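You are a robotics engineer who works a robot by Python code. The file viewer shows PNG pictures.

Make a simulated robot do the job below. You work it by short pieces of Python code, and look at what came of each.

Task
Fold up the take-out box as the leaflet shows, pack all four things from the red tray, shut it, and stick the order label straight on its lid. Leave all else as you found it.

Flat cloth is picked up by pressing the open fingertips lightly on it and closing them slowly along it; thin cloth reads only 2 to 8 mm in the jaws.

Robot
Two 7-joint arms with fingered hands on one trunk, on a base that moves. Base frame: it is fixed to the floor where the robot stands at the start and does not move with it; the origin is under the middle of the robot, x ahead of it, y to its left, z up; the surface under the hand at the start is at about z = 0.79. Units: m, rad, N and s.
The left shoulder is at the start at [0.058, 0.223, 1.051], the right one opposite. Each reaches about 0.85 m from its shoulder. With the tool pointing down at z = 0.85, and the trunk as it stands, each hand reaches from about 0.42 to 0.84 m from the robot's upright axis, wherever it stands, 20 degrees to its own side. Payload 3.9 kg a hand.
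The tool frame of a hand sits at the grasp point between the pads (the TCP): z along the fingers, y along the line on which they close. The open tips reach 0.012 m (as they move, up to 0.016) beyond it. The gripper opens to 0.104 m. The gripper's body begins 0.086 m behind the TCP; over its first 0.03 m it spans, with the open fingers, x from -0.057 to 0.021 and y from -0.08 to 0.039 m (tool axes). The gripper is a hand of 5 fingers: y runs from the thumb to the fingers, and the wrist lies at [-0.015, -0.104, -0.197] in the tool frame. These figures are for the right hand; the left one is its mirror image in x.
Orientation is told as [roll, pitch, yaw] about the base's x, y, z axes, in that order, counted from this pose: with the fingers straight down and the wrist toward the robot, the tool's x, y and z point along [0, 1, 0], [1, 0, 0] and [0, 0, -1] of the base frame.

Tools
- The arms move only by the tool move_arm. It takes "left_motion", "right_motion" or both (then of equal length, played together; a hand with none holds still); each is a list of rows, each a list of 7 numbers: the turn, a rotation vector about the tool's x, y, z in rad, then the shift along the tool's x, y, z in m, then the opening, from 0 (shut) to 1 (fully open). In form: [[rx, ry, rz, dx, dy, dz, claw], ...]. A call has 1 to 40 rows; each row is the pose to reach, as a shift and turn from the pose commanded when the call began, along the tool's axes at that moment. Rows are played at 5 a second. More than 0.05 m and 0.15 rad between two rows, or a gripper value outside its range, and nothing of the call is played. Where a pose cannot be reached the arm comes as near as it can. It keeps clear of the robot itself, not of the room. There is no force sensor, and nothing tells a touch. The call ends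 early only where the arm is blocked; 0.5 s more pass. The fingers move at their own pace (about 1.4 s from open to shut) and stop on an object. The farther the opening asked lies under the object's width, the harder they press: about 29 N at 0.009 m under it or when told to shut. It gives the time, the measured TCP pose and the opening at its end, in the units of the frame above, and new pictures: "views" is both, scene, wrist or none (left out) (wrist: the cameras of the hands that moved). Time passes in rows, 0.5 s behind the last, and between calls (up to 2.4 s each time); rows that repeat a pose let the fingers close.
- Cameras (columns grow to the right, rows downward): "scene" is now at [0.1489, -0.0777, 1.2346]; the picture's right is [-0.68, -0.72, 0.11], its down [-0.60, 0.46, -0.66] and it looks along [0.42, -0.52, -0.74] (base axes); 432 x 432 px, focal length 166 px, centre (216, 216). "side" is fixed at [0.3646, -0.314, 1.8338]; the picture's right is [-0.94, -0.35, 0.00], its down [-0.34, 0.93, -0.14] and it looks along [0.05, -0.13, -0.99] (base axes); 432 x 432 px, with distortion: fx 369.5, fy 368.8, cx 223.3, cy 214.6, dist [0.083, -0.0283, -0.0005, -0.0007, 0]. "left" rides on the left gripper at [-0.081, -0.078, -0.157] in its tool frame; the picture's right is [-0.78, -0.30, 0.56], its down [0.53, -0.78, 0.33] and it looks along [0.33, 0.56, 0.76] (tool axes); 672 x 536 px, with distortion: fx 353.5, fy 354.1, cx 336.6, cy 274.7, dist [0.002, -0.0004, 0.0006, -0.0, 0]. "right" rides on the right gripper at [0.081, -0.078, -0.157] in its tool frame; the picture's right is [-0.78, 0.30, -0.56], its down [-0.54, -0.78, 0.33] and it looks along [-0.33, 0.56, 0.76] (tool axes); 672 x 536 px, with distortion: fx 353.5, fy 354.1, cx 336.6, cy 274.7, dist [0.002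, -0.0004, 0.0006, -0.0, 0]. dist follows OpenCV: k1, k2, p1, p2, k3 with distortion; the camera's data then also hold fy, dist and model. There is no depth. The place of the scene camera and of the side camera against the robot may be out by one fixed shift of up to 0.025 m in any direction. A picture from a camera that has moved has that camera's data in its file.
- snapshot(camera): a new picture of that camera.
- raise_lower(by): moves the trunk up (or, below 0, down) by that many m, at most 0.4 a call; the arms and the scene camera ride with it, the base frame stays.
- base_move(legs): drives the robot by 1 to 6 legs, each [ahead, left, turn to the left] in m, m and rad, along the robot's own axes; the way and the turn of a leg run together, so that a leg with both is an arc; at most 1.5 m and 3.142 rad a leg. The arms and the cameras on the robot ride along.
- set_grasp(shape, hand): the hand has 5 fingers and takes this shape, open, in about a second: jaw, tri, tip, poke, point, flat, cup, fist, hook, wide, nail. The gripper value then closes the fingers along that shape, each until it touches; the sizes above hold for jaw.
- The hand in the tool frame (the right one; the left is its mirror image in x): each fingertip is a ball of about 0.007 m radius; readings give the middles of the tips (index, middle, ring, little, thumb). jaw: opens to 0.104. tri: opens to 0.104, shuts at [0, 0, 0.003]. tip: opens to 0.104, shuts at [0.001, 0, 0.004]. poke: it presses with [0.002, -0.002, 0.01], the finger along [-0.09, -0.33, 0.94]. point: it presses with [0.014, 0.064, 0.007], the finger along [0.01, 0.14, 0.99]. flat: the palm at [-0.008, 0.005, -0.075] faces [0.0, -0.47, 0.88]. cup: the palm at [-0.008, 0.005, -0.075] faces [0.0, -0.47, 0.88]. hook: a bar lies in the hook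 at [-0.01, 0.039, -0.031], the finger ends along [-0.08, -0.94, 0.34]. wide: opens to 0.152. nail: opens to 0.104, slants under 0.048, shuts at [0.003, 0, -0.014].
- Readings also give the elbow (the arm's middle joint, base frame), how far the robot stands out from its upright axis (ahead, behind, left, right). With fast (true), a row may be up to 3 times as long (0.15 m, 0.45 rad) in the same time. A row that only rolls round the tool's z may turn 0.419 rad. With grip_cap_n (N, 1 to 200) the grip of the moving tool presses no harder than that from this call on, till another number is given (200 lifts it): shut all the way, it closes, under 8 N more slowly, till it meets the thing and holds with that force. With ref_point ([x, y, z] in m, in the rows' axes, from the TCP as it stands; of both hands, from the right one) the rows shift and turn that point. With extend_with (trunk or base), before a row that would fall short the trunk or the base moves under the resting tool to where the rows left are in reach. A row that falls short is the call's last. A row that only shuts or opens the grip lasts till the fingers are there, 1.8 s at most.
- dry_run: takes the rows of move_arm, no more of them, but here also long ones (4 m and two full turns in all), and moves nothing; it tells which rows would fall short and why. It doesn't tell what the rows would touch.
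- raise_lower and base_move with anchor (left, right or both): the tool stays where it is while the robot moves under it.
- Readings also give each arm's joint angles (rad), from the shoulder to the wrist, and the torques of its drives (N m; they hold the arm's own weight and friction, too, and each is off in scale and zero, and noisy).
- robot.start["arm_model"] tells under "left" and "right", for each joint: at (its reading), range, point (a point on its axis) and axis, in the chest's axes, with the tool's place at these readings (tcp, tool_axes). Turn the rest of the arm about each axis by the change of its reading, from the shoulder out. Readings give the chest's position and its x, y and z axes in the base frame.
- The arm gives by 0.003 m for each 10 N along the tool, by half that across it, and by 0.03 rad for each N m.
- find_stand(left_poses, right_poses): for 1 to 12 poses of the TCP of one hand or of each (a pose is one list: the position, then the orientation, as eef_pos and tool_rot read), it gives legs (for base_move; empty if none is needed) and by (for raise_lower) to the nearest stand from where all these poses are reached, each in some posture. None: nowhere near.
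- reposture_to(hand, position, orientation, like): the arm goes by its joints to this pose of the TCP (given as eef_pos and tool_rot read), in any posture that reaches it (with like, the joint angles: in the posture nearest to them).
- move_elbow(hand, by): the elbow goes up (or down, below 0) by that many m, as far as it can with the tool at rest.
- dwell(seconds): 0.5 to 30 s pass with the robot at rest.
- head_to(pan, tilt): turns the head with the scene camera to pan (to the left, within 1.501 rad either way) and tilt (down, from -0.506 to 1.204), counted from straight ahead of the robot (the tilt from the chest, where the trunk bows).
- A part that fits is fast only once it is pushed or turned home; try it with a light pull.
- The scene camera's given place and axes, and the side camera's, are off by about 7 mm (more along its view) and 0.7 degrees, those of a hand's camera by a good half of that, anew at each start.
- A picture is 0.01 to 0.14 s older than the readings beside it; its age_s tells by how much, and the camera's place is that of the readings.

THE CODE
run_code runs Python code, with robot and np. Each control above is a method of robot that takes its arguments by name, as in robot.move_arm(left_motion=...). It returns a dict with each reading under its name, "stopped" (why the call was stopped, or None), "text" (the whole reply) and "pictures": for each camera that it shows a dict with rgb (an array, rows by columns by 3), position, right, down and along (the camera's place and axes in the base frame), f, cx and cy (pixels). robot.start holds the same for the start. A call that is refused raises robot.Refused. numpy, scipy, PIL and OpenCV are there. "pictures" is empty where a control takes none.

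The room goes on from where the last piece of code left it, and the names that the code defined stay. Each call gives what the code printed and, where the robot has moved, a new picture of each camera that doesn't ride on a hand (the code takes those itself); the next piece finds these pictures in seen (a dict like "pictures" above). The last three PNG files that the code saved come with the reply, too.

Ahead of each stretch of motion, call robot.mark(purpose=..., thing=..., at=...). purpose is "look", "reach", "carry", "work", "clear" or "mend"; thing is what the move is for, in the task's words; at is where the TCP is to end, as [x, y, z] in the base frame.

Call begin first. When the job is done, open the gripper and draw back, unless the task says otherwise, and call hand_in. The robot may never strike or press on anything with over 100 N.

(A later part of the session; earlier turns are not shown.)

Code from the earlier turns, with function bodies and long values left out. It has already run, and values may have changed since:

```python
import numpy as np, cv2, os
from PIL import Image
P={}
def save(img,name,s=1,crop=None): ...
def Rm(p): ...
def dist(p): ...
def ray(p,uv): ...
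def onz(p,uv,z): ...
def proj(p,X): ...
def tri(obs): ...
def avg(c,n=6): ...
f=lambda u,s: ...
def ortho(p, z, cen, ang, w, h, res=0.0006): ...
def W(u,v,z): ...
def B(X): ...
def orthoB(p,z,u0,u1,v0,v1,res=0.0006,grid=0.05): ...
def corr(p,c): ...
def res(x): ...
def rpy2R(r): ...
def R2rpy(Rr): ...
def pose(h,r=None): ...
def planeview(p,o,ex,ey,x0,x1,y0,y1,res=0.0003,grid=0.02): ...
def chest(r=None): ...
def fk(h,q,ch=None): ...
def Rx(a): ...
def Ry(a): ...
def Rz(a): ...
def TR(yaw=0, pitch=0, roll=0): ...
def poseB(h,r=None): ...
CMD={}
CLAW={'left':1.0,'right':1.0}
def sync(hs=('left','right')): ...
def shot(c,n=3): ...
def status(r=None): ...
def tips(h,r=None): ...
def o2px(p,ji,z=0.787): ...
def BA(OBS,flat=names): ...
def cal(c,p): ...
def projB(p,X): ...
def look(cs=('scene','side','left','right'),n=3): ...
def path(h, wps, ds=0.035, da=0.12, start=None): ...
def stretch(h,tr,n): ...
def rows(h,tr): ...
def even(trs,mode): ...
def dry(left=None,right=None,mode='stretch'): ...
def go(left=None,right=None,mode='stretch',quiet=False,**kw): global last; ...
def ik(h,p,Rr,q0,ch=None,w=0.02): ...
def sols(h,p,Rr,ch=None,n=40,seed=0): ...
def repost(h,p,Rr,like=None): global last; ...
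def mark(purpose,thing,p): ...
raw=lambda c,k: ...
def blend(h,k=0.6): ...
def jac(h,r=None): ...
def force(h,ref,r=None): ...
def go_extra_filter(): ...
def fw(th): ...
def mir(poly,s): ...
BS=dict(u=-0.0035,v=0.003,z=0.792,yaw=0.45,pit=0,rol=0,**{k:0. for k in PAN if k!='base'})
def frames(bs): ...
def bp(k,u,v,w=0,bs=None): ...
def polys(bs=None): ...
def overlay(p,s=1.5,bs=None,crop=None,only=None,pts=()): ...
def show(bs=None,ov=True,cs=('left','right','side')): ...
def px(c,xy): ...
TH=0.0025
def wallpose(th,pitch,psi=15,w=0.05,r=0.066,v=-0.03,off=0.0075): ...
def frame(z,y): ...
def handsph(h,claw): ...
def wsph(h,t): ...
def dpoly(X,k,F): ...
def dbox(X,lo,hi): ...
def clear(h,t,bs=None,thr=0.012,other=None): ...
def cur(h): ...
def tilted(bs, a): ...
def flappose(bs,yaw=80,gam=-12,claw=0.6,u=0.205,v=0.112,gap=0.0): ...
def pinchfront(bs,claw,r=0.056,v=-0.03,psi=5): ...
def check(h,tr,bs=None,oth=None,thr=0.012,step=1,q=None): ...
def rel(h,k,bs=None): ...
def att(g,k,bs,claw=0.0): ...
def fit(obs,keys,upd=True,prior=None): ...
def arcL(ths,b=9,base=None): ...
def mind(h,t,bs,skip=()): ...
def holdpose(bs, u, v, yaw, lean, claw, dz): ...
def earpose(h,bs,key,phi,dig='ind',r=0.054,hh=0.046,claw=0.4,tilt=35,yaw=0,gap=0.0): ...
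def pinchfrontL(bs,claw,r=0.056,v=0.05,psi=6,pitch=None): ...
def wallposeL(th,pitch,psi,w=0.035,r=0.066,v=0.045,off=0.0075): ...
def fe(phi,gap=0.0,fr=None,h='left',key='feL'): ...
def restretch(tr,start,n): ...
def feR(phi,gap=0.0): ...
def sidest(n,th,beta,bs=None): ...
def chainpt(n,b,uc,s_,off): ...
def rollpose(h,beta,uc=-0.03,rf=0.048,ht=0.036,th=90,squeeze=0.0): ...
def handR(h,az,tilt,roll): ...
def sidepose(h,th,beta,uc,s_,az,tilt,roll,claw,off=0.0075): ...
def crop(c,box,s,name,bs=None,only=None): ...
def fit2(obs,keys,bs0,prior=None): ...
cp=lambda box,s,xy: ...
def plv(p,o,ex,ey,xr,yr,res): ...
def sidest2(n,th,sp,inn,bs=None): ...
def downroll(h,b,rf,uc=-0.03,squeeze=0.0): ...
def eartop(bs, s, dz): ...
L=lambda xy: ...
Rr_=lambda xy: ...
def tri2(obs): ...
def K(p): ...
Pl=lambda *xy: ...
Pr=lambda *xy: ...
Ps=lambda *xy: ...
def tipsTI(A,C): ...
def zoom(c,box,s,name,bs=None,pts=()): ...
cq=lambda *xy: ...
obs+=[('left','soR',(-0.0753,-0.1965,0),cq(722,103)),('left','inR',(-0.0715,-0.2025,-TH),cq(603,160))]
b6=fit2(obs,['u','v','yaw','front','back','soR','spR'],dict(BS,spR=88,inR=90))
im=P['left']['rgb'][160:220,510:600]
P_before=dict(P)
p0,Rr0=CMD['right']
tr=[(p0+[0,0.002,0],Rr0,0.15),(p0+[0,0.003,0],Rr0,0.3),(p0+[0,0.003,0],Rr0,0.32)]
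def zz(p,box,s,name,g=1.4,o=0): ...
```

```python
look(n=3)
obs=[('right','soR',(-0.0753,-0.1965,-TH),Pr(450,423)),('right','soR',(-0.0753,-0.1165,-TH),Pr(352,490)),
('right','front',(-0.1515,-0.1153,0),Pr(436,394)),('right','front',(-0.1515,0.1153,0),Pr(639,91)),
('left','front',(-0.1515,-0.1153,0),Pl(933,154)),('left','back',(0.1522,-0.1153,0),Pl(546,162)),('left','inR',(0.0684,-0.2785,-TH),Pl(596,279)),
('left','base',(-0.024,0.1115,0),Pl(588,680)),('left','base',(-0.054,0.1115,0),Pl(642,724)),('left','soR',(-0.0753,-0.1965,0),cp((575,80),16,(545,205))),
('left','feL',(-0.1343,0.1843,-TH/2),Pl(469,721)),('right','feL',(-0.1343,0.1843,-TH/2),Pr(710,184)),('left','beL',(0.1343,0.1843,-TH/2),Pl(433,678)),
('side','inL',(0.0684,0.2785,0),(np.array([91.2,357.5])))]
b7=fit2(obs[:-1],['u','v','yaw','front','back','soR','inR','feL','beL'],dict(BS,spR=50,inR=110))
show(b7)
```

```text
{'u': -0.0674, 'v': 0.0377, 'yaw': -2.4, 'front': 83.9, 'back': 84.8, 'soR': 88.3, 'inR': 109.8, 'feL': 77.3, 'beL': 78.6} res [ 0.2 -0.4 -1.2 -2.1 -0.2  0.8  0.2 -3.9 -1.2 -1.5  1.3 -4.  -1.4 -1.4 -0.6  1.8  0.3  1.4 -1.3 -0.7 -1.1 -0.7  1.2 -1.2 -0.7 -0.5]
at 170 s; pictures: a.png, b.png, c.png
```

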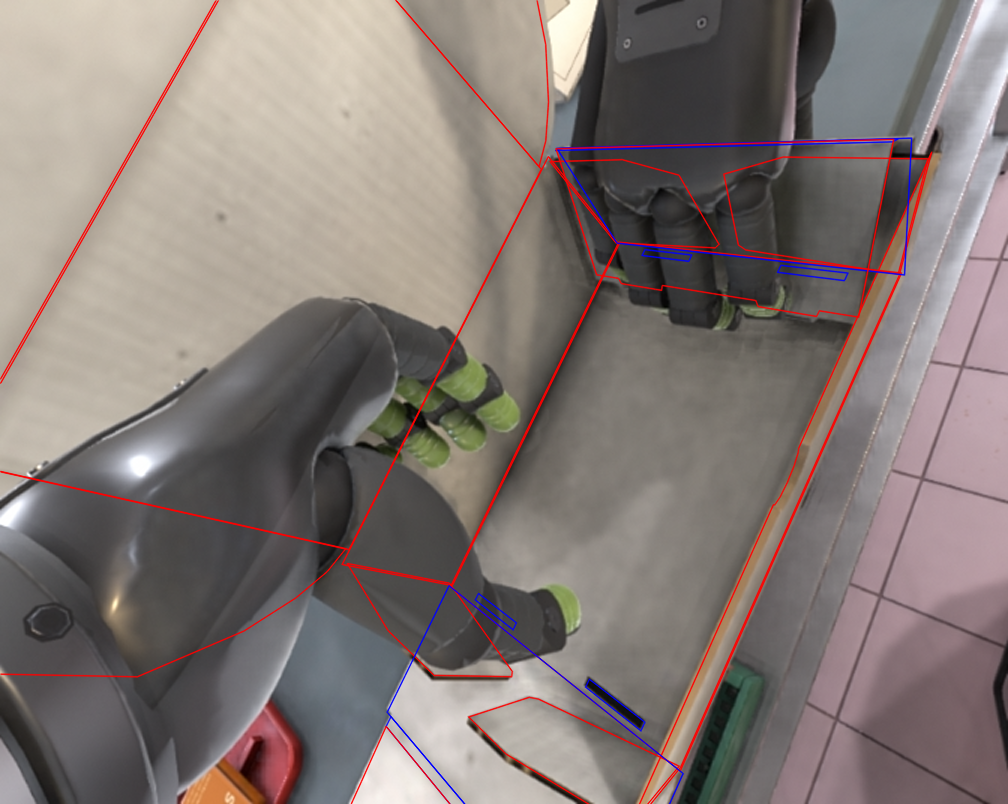

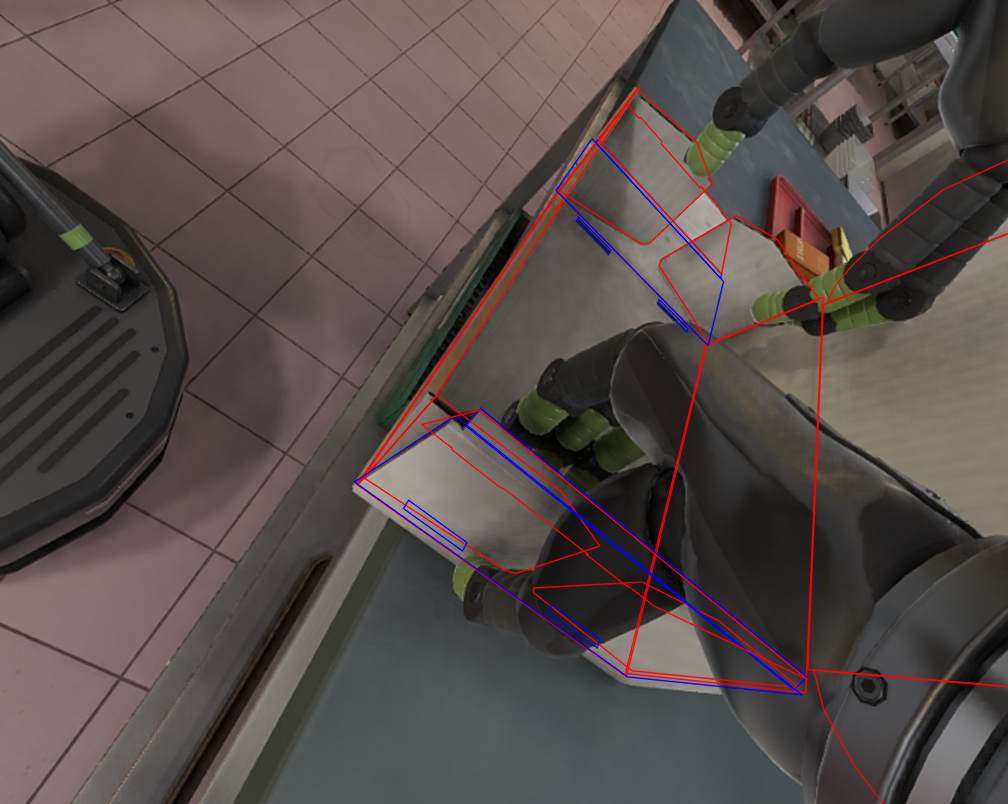

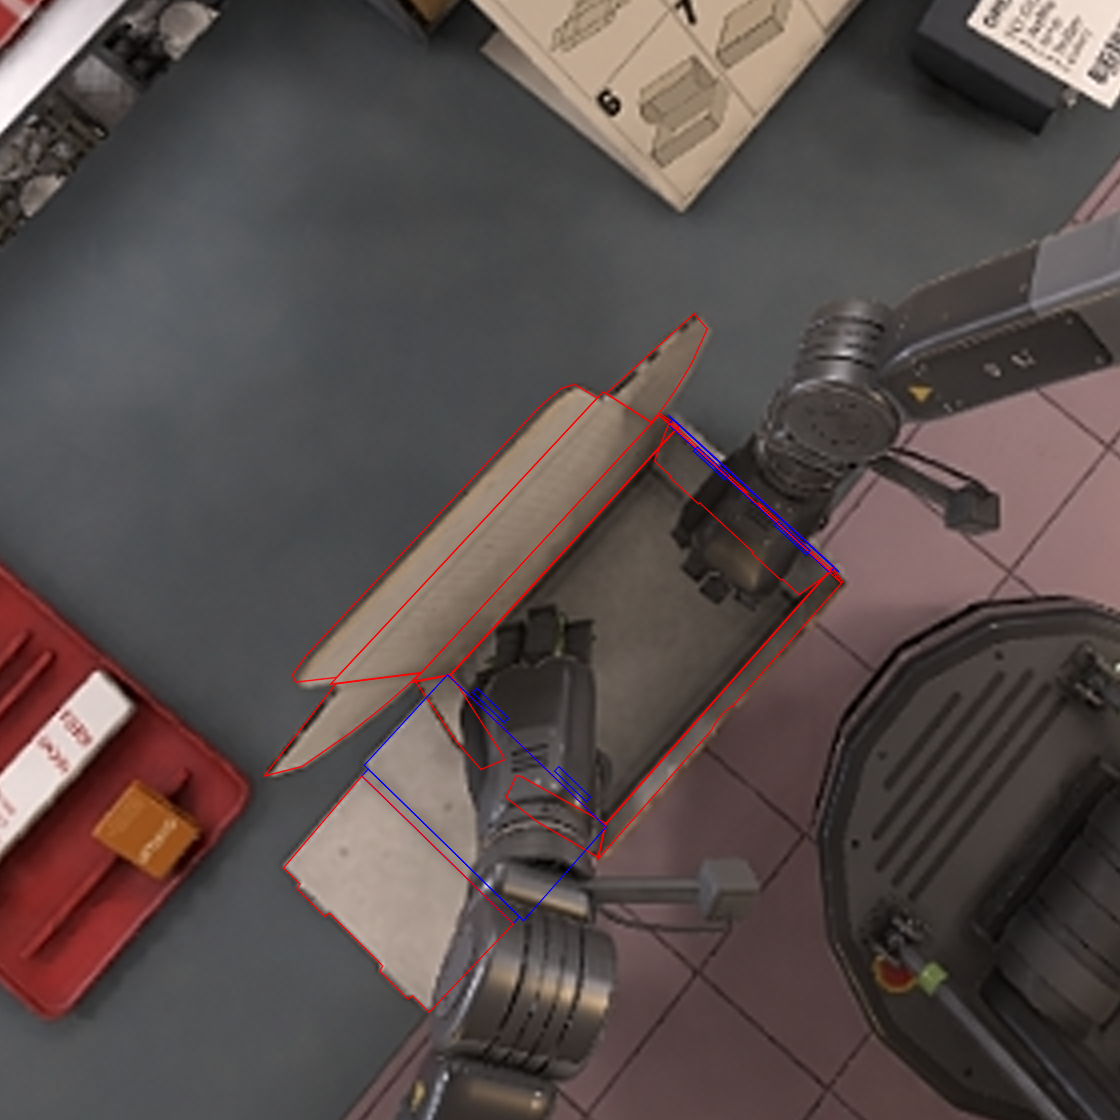

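```python
BS.update(b7)
Em=bp('beL',0.148,0.142,-TH/2); Wf=bp('front',-0.140,0.105,-TH); print(Em,Wf)
pw=(np.array([-0.092,0.147,0.902]),TR(-2),1.0)
trL=path('left',[pw]); check('left',trL,BS,cur('right'),0.015)
mark('mend','take-out box front and back walls',pw[0])
go(trL,quiet=True)
r=robot.set_grasp(shape='wide',hand='left'); last=r; CLAW['left']=1.0; status(); print(r['left_fingertips']); print(np.round(tips('left'),4))
look(n=2); show(BS)
```

```text
[-0.00836174  0.15600116  0.86812885] [-0.14591278  0.14607941  0.85741595]
  q end [ 1.47  0.77 -1.58  2.14  0.78 -1.41  1.4 ]
t 172.6 stopped None
left pos [-0.0926  0.1461  0.9012] err [-0.6 -0.9 -0.8] rot err [-0.4 -0.1  0. ] w 0.1491 elbow [-0.28  0.46  1.12] 
    q [1.475, 0.78, -1.59, 2.147, 0.771, -1.386, 1.414] tau [13.32, -0.01, 6.34, 2.03, -1.04, 0.05, -0.1]
right pos [-0.1015 -0.0662  0.8211] err [ 0.2 -0.2 -0.2] rot err [-0.2 -0.1 -0.3] w 0.0358 elbow [-0.23 -0.36  1.2 ] 
    q [1.829, 0.538, -2.321, 1.628, -0.588, 0.538, 1.845] tau [16.65, -0.69, 4.92, -0.58, 0.36, -0.19, 0.02]
[[-0.0059, 0.082, -0.0137], [0.0107, 0.0803, -0.0105], [0.0268, 0.0801, -0.0152], [0.044, 0.0742, -0.0331], [-0.0014, -0.0841, -0.0144]]
[[-0.0108  0.1374  0.9151]
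 [-0.012   0.1541  0.9118]
 [-0.0116  0.1702  0.9164]
 [-0.0169  0.1877  0.9341]
 [-0.1767  0.1477  0.9154]]
at 173 s; pictures: scene, side, a.png, b.png, c.png
```

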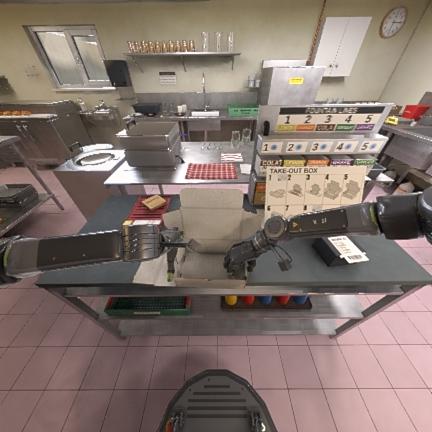

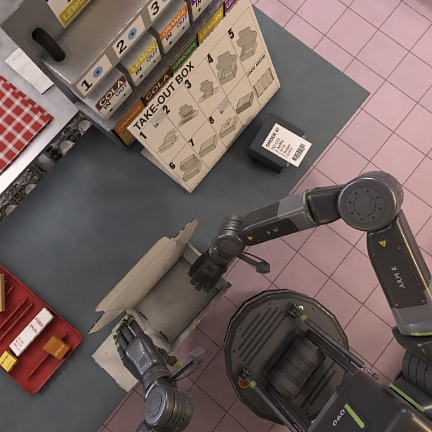

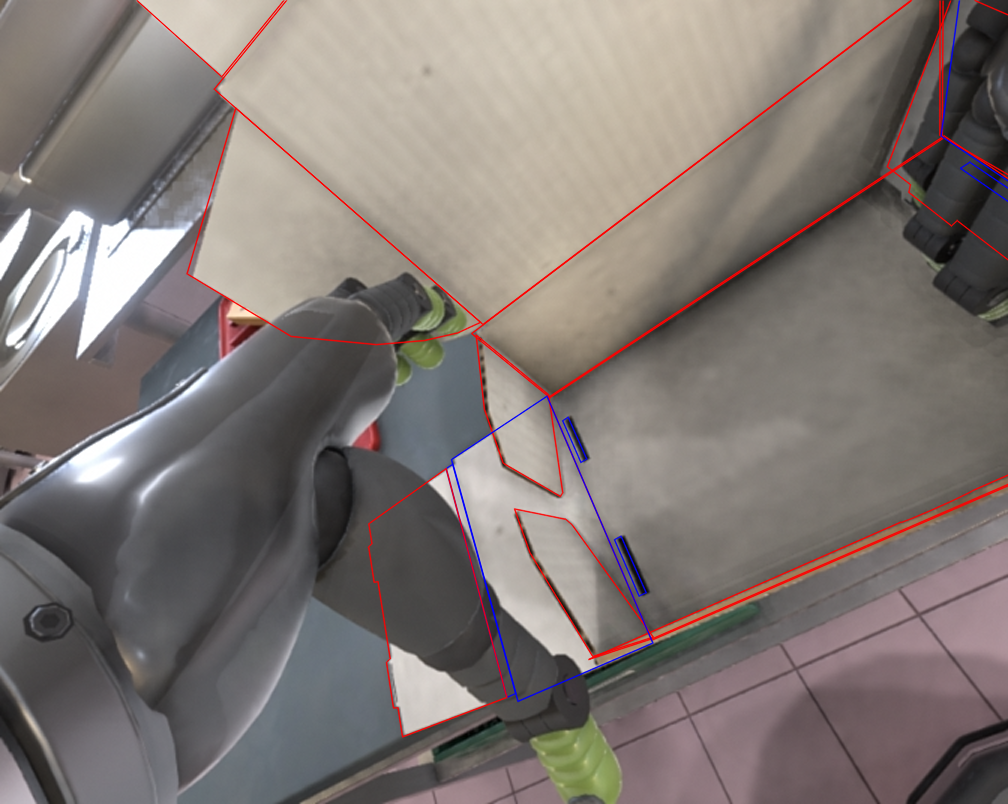

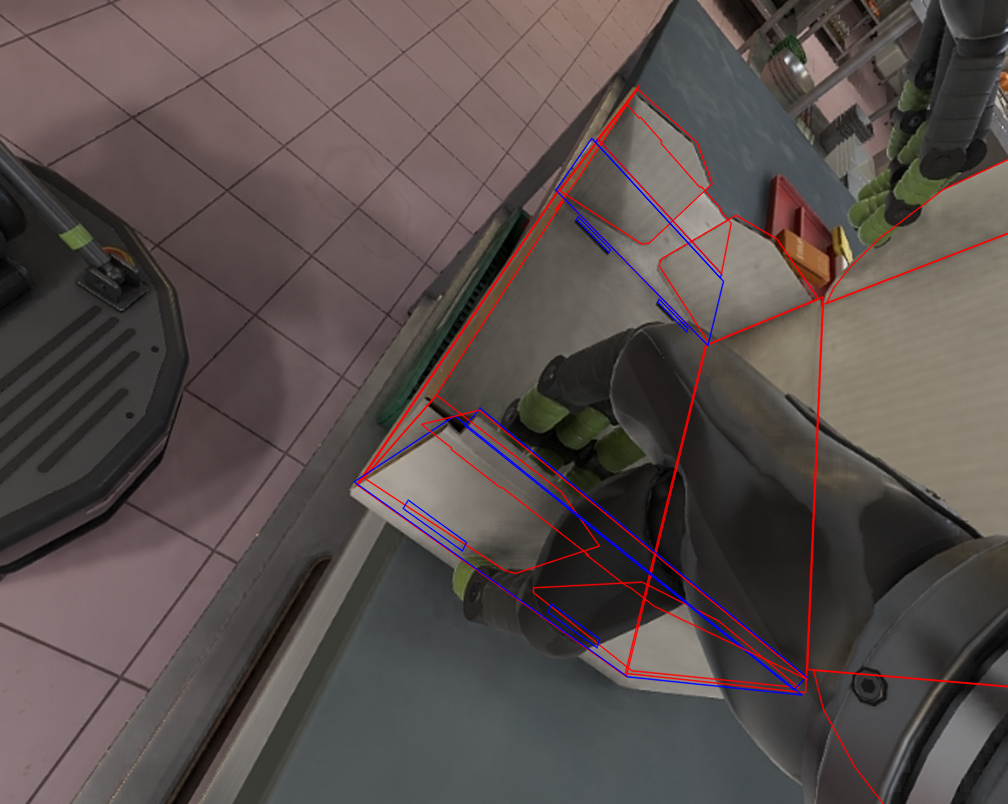

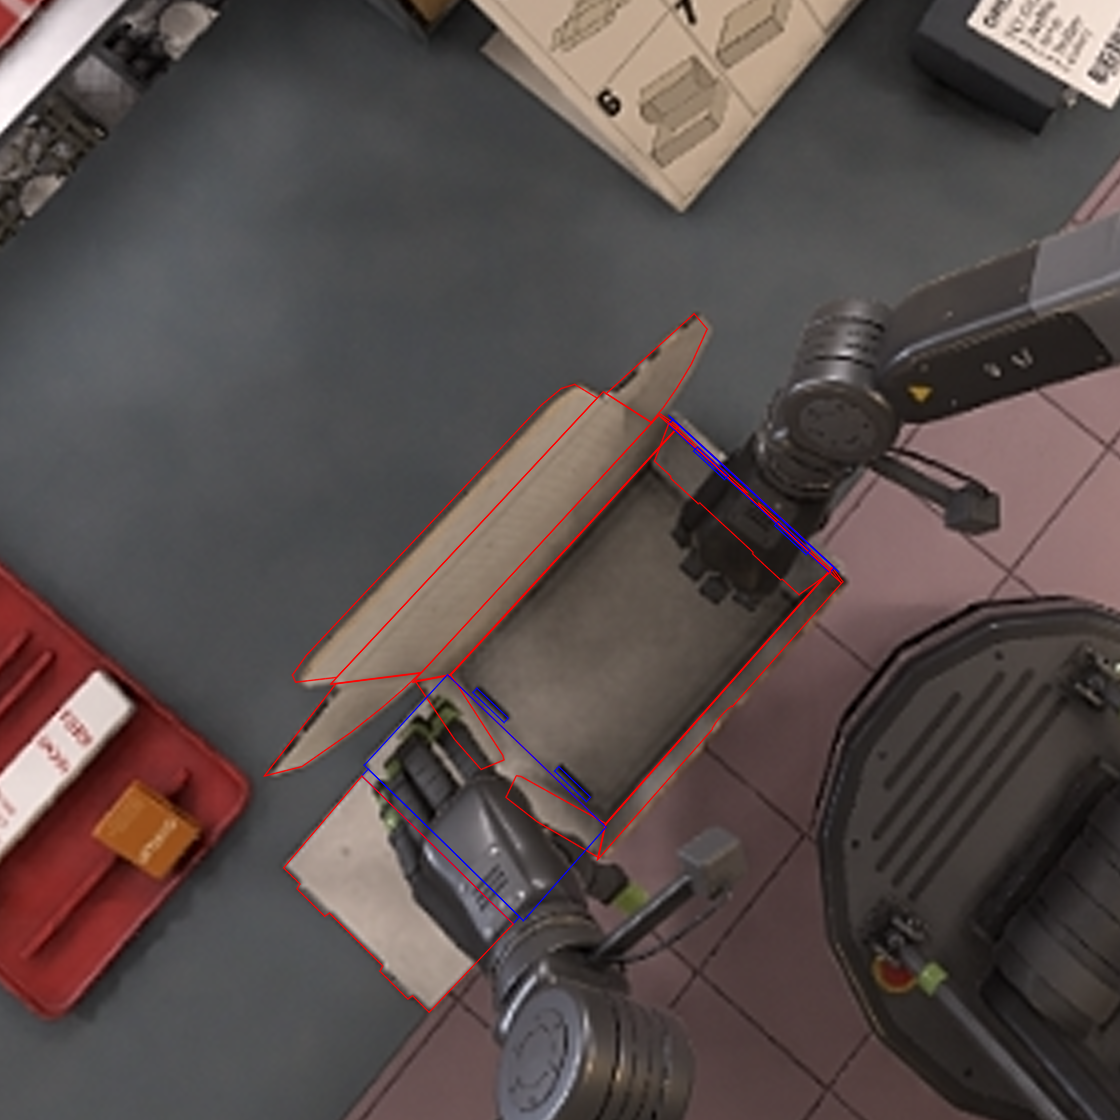

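```python
WT=[0.104,0.1125,0.125,0.136,0.152]
def wtips(w):
    m=np.array([0.011,np.interp(w,[0.104,0.152],[0.059,0.0815]),np.interp(w,WT,[0.004,0.0025,-0.0005,-0.004,-0.0105])])
    t=np.array([-0.001,-np.interp(w,[0.104,0.152],[0.060,0.085]),np.interp(w,WT,[0.002,0.0005,-0.003,-0.007,-0.0144])])
    return t,m
def twotip(A,C,f=wtips,wmax=0.152):
    A=np.array(A,float);C=np.array(C,float); Ln=np.linalg.norm(C-A); e=(C-A)/Ln
    ws=np.linspace(0.104,0.152,97); w=ws[np.argmin([abs(np.linalg.norm(np.subtract(*f(x)))-Ln) for x in ws])]
    t,m=f(w); el=(m-t)/np.linalg.norm(m-t)
    def fr(e,z):
        z=z-e*(z@e); z/=np.linalg.norm(z); return np.array([np.cross(e,z),e,z]).T
    Rr=fr(e,np.array([0,0,-1.]))@fr(el,np.array([0,0,1.])).T
    return (C-Rr@m,Rr,float(w/wmax))
p1=twotip((-0.163,0.146,0.868),(-0.0094,0.1563,0.882)); print(p1)
trL=path('left',[(p1[0],p1[1],p1[2],2)])
mark('mend','take-out box front and back walls',p1[0])
go(trL); print(last['left_fingertips']); print(np.round(tips('left'),4))
look(('left','right'),n=3); Tt=tips('left')
zoom('left',(230,170,470,520),3,'a.png',BS,pts=Tt); zoom('right',(380,10,600,220),5,'b.png',BS,pts=Tt)
```

```text
(array([-0.08408179,  0.14618511,  0.86813564]), array([[ 0.01026246,  0.99377982,  0.11088888],
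       [ 0.99991013, -0.01115549,  0.00743591],
       [ 0.00862668,  0.11080261, -0.99380499]]), 0.917763157894737)
t 173.6 stopped None
left pos [-0.084   0.1469  0.868 ] err [ 0.   0.7 -0.1] rot err [-0.2  0.1 -0.2] w 0.1426 elbow [-0.28  0.46  1.09] 
    q [1.375, 0.763, -1.648, 2.149, 0.522, -1.374, 1.511] tau [13.4, 0.52, 6.3, 2.67, -1.1, -0.14, -0.15]
right pos [-0.1017 -0.0661  0.8209] err [ 0.1 -0.1 -0.4] rot err [-0.2 -0.1 -0.1] w 0.0274 elbow [-0.23 -0.36  1.2 ] 
    q [1.829, 0.538, -2.321, 1.63, -0.588, 0.538, 1.845] tau [16.84, -0.92, 4.99, -0.86, 0.36, -0.25, 0.0]
[[-0.0059, 0.0749, -0.0094], [0.0113, 0.0769, -0.0089], [0.027, 0.078, -0.0115], [0.0441, 0.0728, -0.0319], [0.0006, -0.0752, -0.0086]]
[[-0.0107  0.1398  0.8855]
 [-0.0084  0.157   0.8854]
 [-0.0074  0.1727  0.8882]
 [-0.0146  0.1898  0.908 ]
 [-0.1597  0.1485  0.8683]]
at 174 s; pictures: scene, side, a.png, b.png
```

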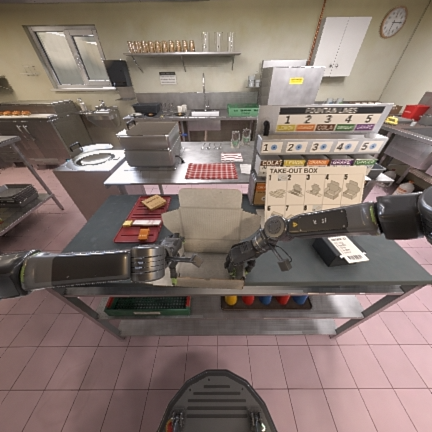

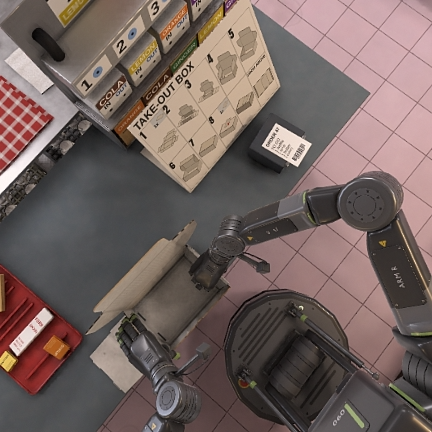

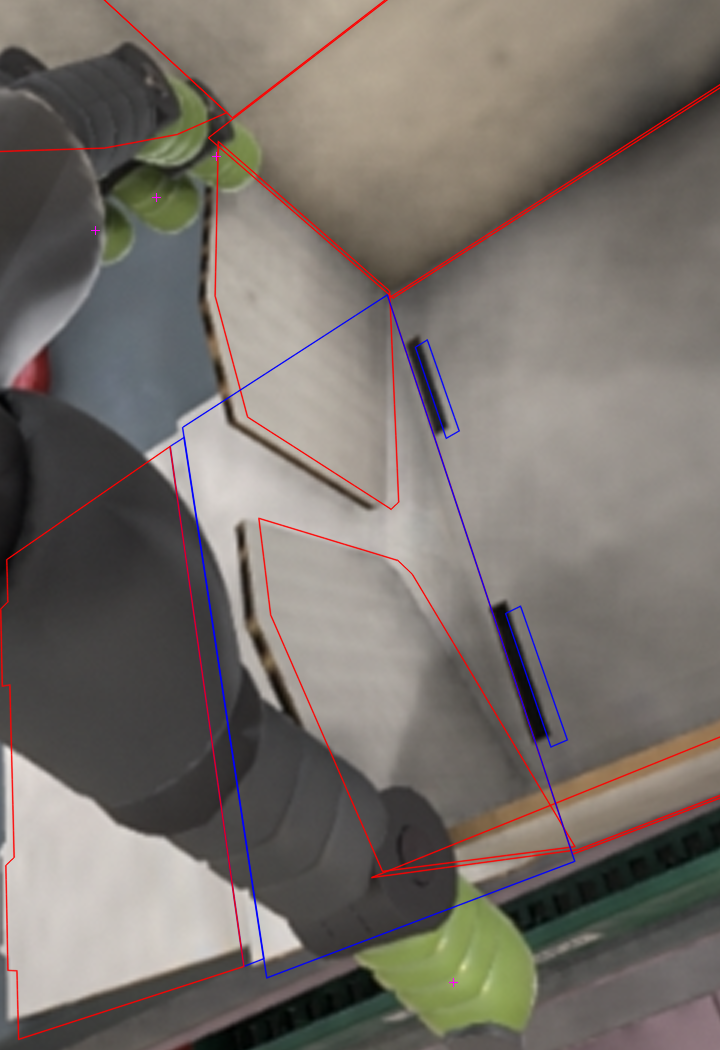

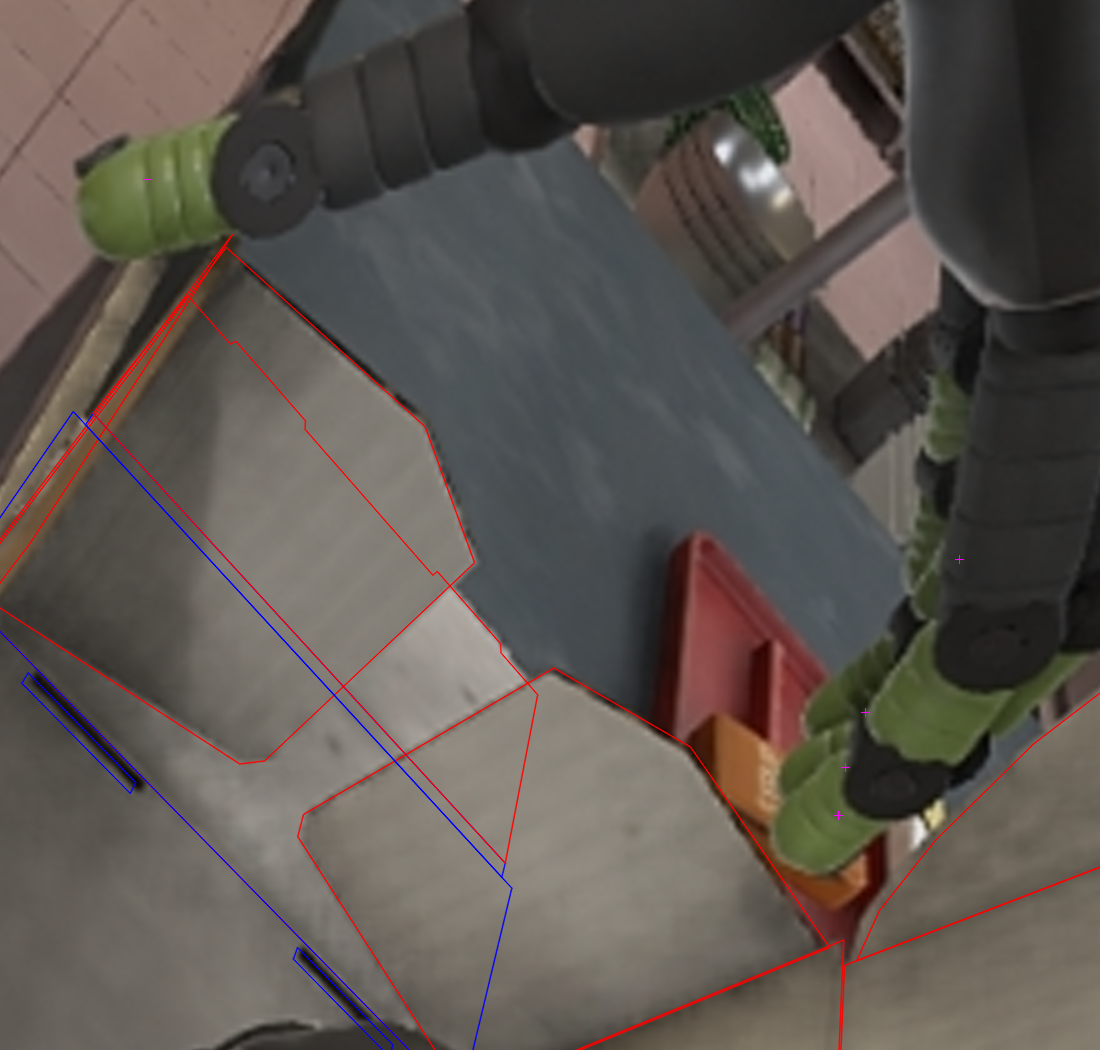

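```python
def wtips(w):
    m=np.array([0.011,np.interp(w,[0.104,0.152],[0.059,0.0815]),np.interp(w,[0.104,0.125,0.14,0.152],[0.003,-0.003,-0.0078,-0.0105])])
    t=np.array([-0.0005,-np.interp(w,[0.104,0.152],[0.060,0.084]),np.interp(w,[0.104,0.125,0.14,0.152],[0.002,-0.004,-0.009,-0.0144])])
    return t,m
kf=[((-0.161,0.147,0.866),(-0.009,0.158,0.876)),((-0.156,0.147,0.864),(-0.0115,0.158,0.8735)),((-0.151,0.147,0.862),(-0.0145,0.158,0.872)),((-0.147,0.147,0.861),(-0.0175,0.158,0.871))]
trL=[twotip(a,c,wtips) for a,c in kf]; print([(np.round(t[0],4),round(t[2],2)) for t in trL])
ref=last
mark('work','take-out box front and back walls',trL[-1][0])
go(trL); print(last['left_fingertips']); print(np.round(tips('left'),4),force('left',ref))
look(n=1); look(n=2); show(dict(BS,front=90,back=90,v=0.040))
```

```text
[(array([-0.0835,  0.1473,  0.8632]), 0.91), (array([-0.0824,  0.1473,  0.8635]), 0.86), (array([-0.0818,  0.1473,  0.8642]), 0.81), (array([-0.0815,  0.1473,  0.8654]), 0.76)]
t 175.0 stopped None
left pos [-0.0824  0.1465  0.866 ] err [-1.  -0.8  0.6] rot err [-0.3 -0.4 -0.1] w 0.1219 elbow [-0.28  0.45  1.09] 
    q [1.377, 0.756, -1.637, 2.124, 0.552, -1.372, 1.501] tau [12.21, 0.75, 5.4, 1.98, -0.77, 0.0, -0.16]
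right pos [-0.1017 -0.066   0.8212] err [ 0.1 -0.  -0.1] rot err [-0.2 -0.1 -0.1] w 0.0262 elbow [-0.23 -0.36  1.2 ] 
    q [1.827, 0.536, -2.321, 1.628, -0.586, 0.539, 1.843] tau [16.75, -0.32, 4.68, -0.33, 0.29, -0.19, 0.03]
[[-0.0057, 0.0586, 0.0009], [0.0109, 0.0661, -0.0013], [0.0263, 0.0655, -0.0031], [0.0435, 0.063, -0.0233], [-0.0009, -0.0623, -0.0016]]
[[-0.024   0.1405  0.8704]
 [-0.0167  0.1571  0.8733]
 [-0.0174  0.1725  0.8751]
 [-0.0216  0.1896  0.8951]
 [-0.1446  0.1459  0.8619]] [ 1.3 -0.8 -4.1]
at 175 s; pictures: scene, side, a.png, b.png, c.png
```

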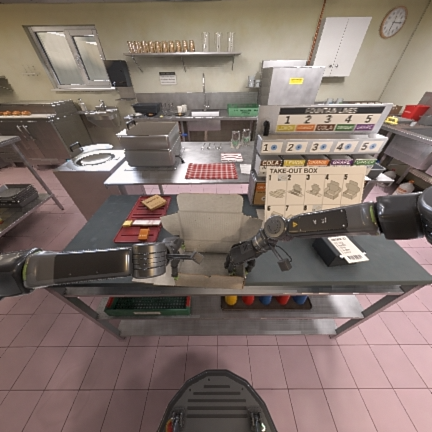

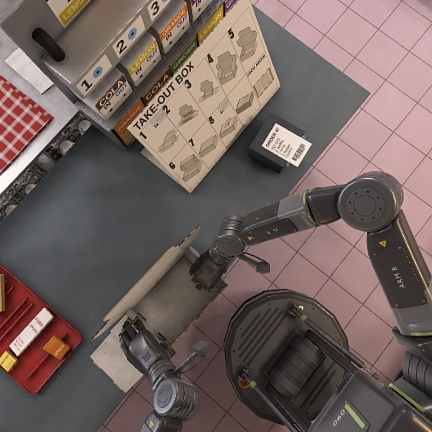

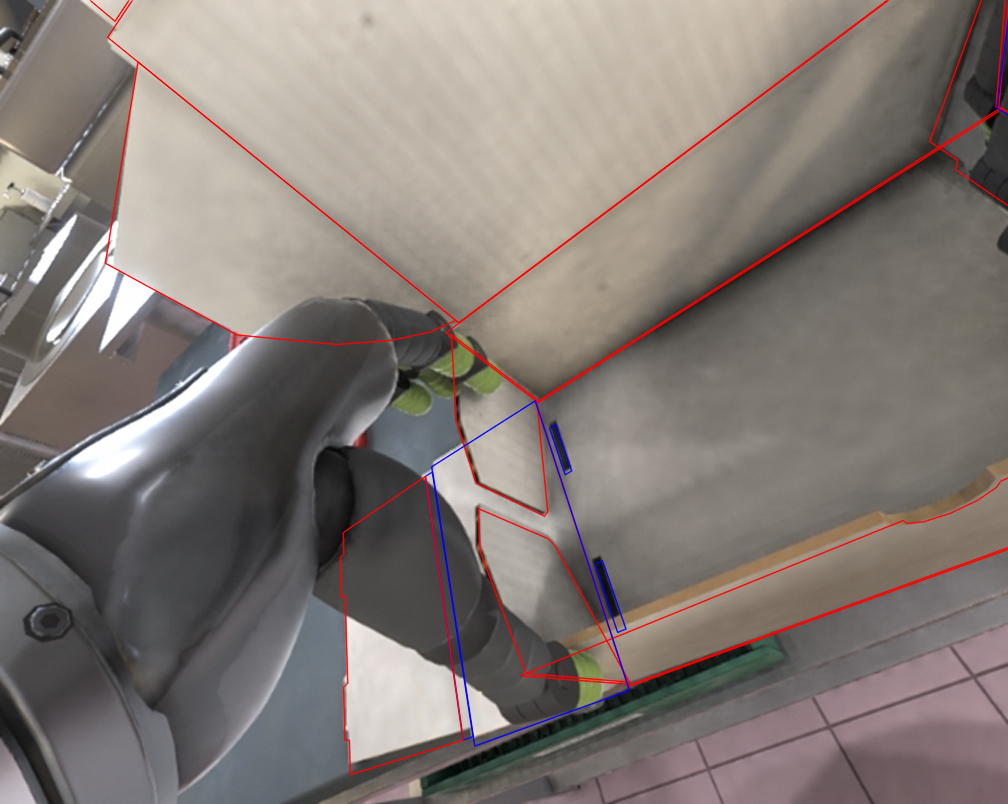

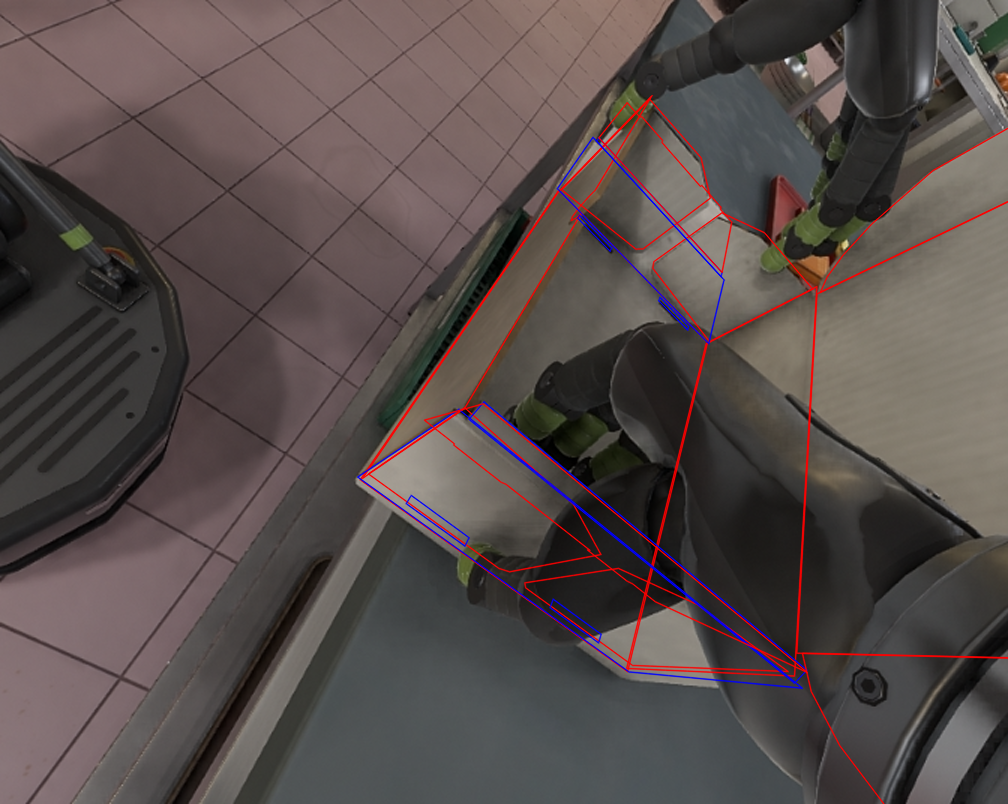

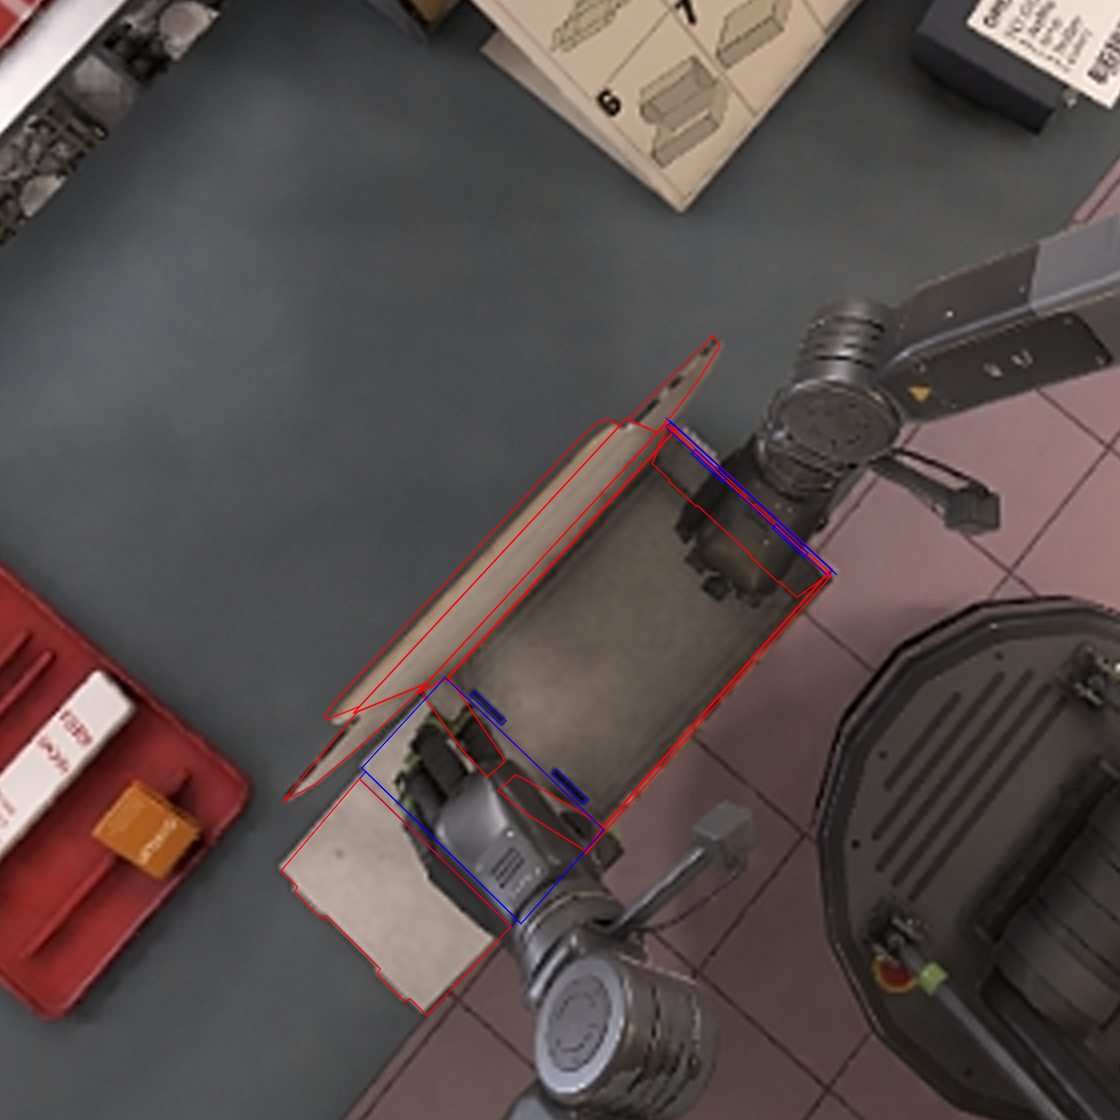

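```python
BS.update(front=91,back=90,v=0.040)
def palmpose(h,z,claw,alpha=13,lean=8,uc=-0.034,vv=0.1140,dyaw=3,bs=None):
    bs=bs or BS; sg=1 if h=='left' else -1
    a=np.radians(alpha); y=np.array([0,-sg*np.cos(a),np.sin(a)]); zz_=np.array([0,-sg*np.sin(a),-np.cos(a)])
    Rr=Rz(bs['yaw']-sg*dyaw)@Ry(lean)@np.array([np.cross(y,zz_),y,zz_]).T
    m=bp('base',uc,sg*vv,0,bs); m[2]=z
    return (np.r_[(m-0.003*Rr[:,2])[:2],z],Rr,claw)
sC=sidest2('R',90,66,114)
pA=palmpose('right',0.818,0.07)
trR=path('right',[(pA[0],pA[1],pA[2],4)])+[(pA[0],pA[1],0.03)]
check('right',trR,sC,cur('left'),0.012)
for z in (0.814,0.810,0.806,0.802): print(z,clear('right',palmpose('right',z,0.09),sC,0.004))
dry(right=trR+[palmpose('right',0.80,0.03)]);
```

```text
0 [-0.103 -0.068  0.82 ]  feR:thT 7; soR:thT 5,th2 10; inR:thT 12
  1 [-0.104 -0.07   0.82 ]  feR:thT 5; soR:thT 3,th2 11; inR:indT 8,midT 9,ringT 10,thT 10
  2 [-0.105 -0.071  0.819]  beR:litT 10; feR:thT 3,indT 8,midT 9,ringT 10; soR:thT 1,indT 10,midT 11,ringT 12; spR:ind1 9,palm 9,lit1 10,ring1 10; inR:indT 3,midT 4,litT 5,ringT 5
  3 [-0.106 -0.073  0.818]  beR:litT 4,ringT 8,lit2 11; feR:thT 2,indT 3,midT 4,ringT 4; soR:thT 0,indT 5,litT 6,midT 6; spR:ind1 4,lit1 4,ring1 4,palm 5; inR:indT -2,litT -1,midT -1,ringT -1
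  4 [-0.106 -0.073  0.818]  beR:litT 2,ringT 7,lit2 10,lit1 12; feR:thT 0,indT 1,midT 2,ringT 2; soR:thT -2,indT 3,litT 4,midT 4; spR:lit1 3,ind1 4,ring1 4,mid1 5; inR:indT -4,litT -3,midT -3,ringT -3
  q end [ 1.62  0.68 -2.13  1.51 -0.41  0.71  1.66]
0.814 feR:thT 3; soR:thT 1; spR:palm 1,ind1 2,lit1 2,ring1 2; inR:indT -1,litT 0,midT 0,ringT 0
0.81 feR:thT 3; soR:thT 1,palm 2; spR:palm -3,ind1 1,lit1 1,ring1 1; inR:palm -2,ind1 -1,indT -1,lit1 -1
0.806 base:midT 4; feR:thT 3; soR:palm -2,thT 1; spR:palm -7,lit1 -1,ind1 0,ring1 0; inR:palm -6,lit1 -3,ind1 -2,indT -1; table:thT 4
0.802 base:midT 0,ringT 1,indT 3,thT 4; beR:palm 2; feR:thT 3; soR:palm -5,thT 1,ind1 4,ring1 4; spR:palm -11,ind1 -2,ring1 -2,lit1 -1; inR:palm -10,ring1 -4,ind1 -3,lit1 -3; table:thT 0,midT 3,ringT 4
6 rows: every row is in reach
right fingertips at the last pose, as now bent (base frame): [[0.371, -0.26, 0.802], [0.387, -0.268, 0.8], [0.401, -0.278, 0.799], [0.417, -0.284, 0.809], [0.363, -0.3, 0.793]]
at 175 s; pictures: scene, side
```

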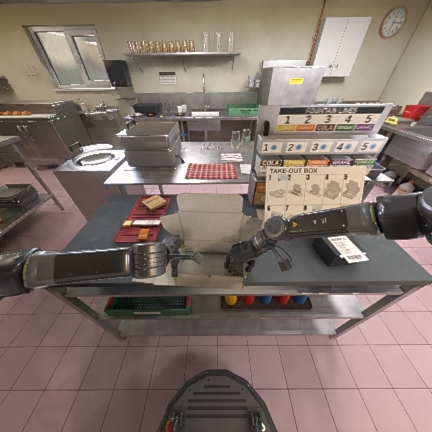

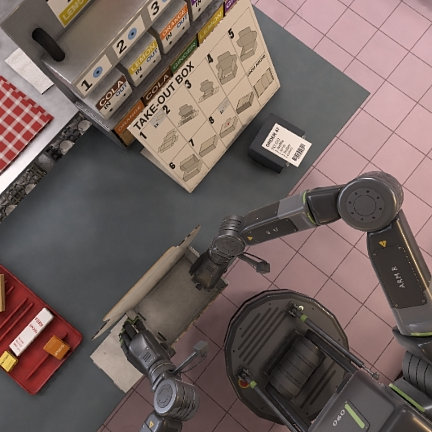

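```python
pA=palmpose('right',0.817,0.07,10)
trR=path('right',[(pA[0],pA[1],pA[2],4)])+[(pA[0],pA[1],0.03)]
pl=cur('left'); trL=[(pl[0]+[0,0,-0.0015],pl[1],pl[2])]
mark('work','take-out box right inner wall',pA[0])
go(trL,trR,'pad'); print(last['right_fingertips']); print(np.round(tips('right'),4)); print(np.round(tips('left'),4))
refP=last
look(n=1); look(n=2); show(sC,ov=False)
```

```text
t 176.7 stopped None
left pos [-0.0836  0.1467  0.8641] err [-2.1 -0.5  0.2] rot err [-0.3 -0.2 -0.1] w 0.1159 elbow [-0.28  0.46  1.09] 
    q [1.374, 0.757, -1.639, 2.124, 0.55, -1.37, 1.501] tau [12.93, 0.17, 5.92, 2.37, -1.08, -0.07, -0.07]
right pos [-0.1042 -0.0733  0.817 ] err [ 1.5 -0.3  0. ] rot err [-0.2 -0.2 -0.2] w 0.0131 elbow [-0.25 -0.38  1.15] 
    q [1.665, 0.646, -2.168, 1.522, -0.442, 0.689, 1.721] tau [16.58, -0.6, 4.84, 0.26, 0.55, 0.4, 0.02]
[[0.0092, 0.0135, 0.0035], [-0.0094, 0.0121, 0.0026], [-0.0278, 0.0112, 0.0009], [-0.0431, 0.0119, -0.0116], [0.0031, -0.0049, 0.0003]]
[[-0.1136 -0.0594  0.8171]
 [-0.095  -0.0609  0.8152]
 [-0.0766 -0.0619  0.8142]
 [-0.0597 -0.0633  0.8245]
 [-0.1074 -0.0781  0.8163]]
[[-0.0195  0.1401  0.8695]
 [-0.0194  0.1577  0.8694]
 [-0.0185  0.1727  0.873 ]
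 [-0.0233  0.1894  0.8922]
 [-0.1485  0.147   0.859 ]]
at 177 s; pictures: scene, side, a.png, b.png, c.png
```

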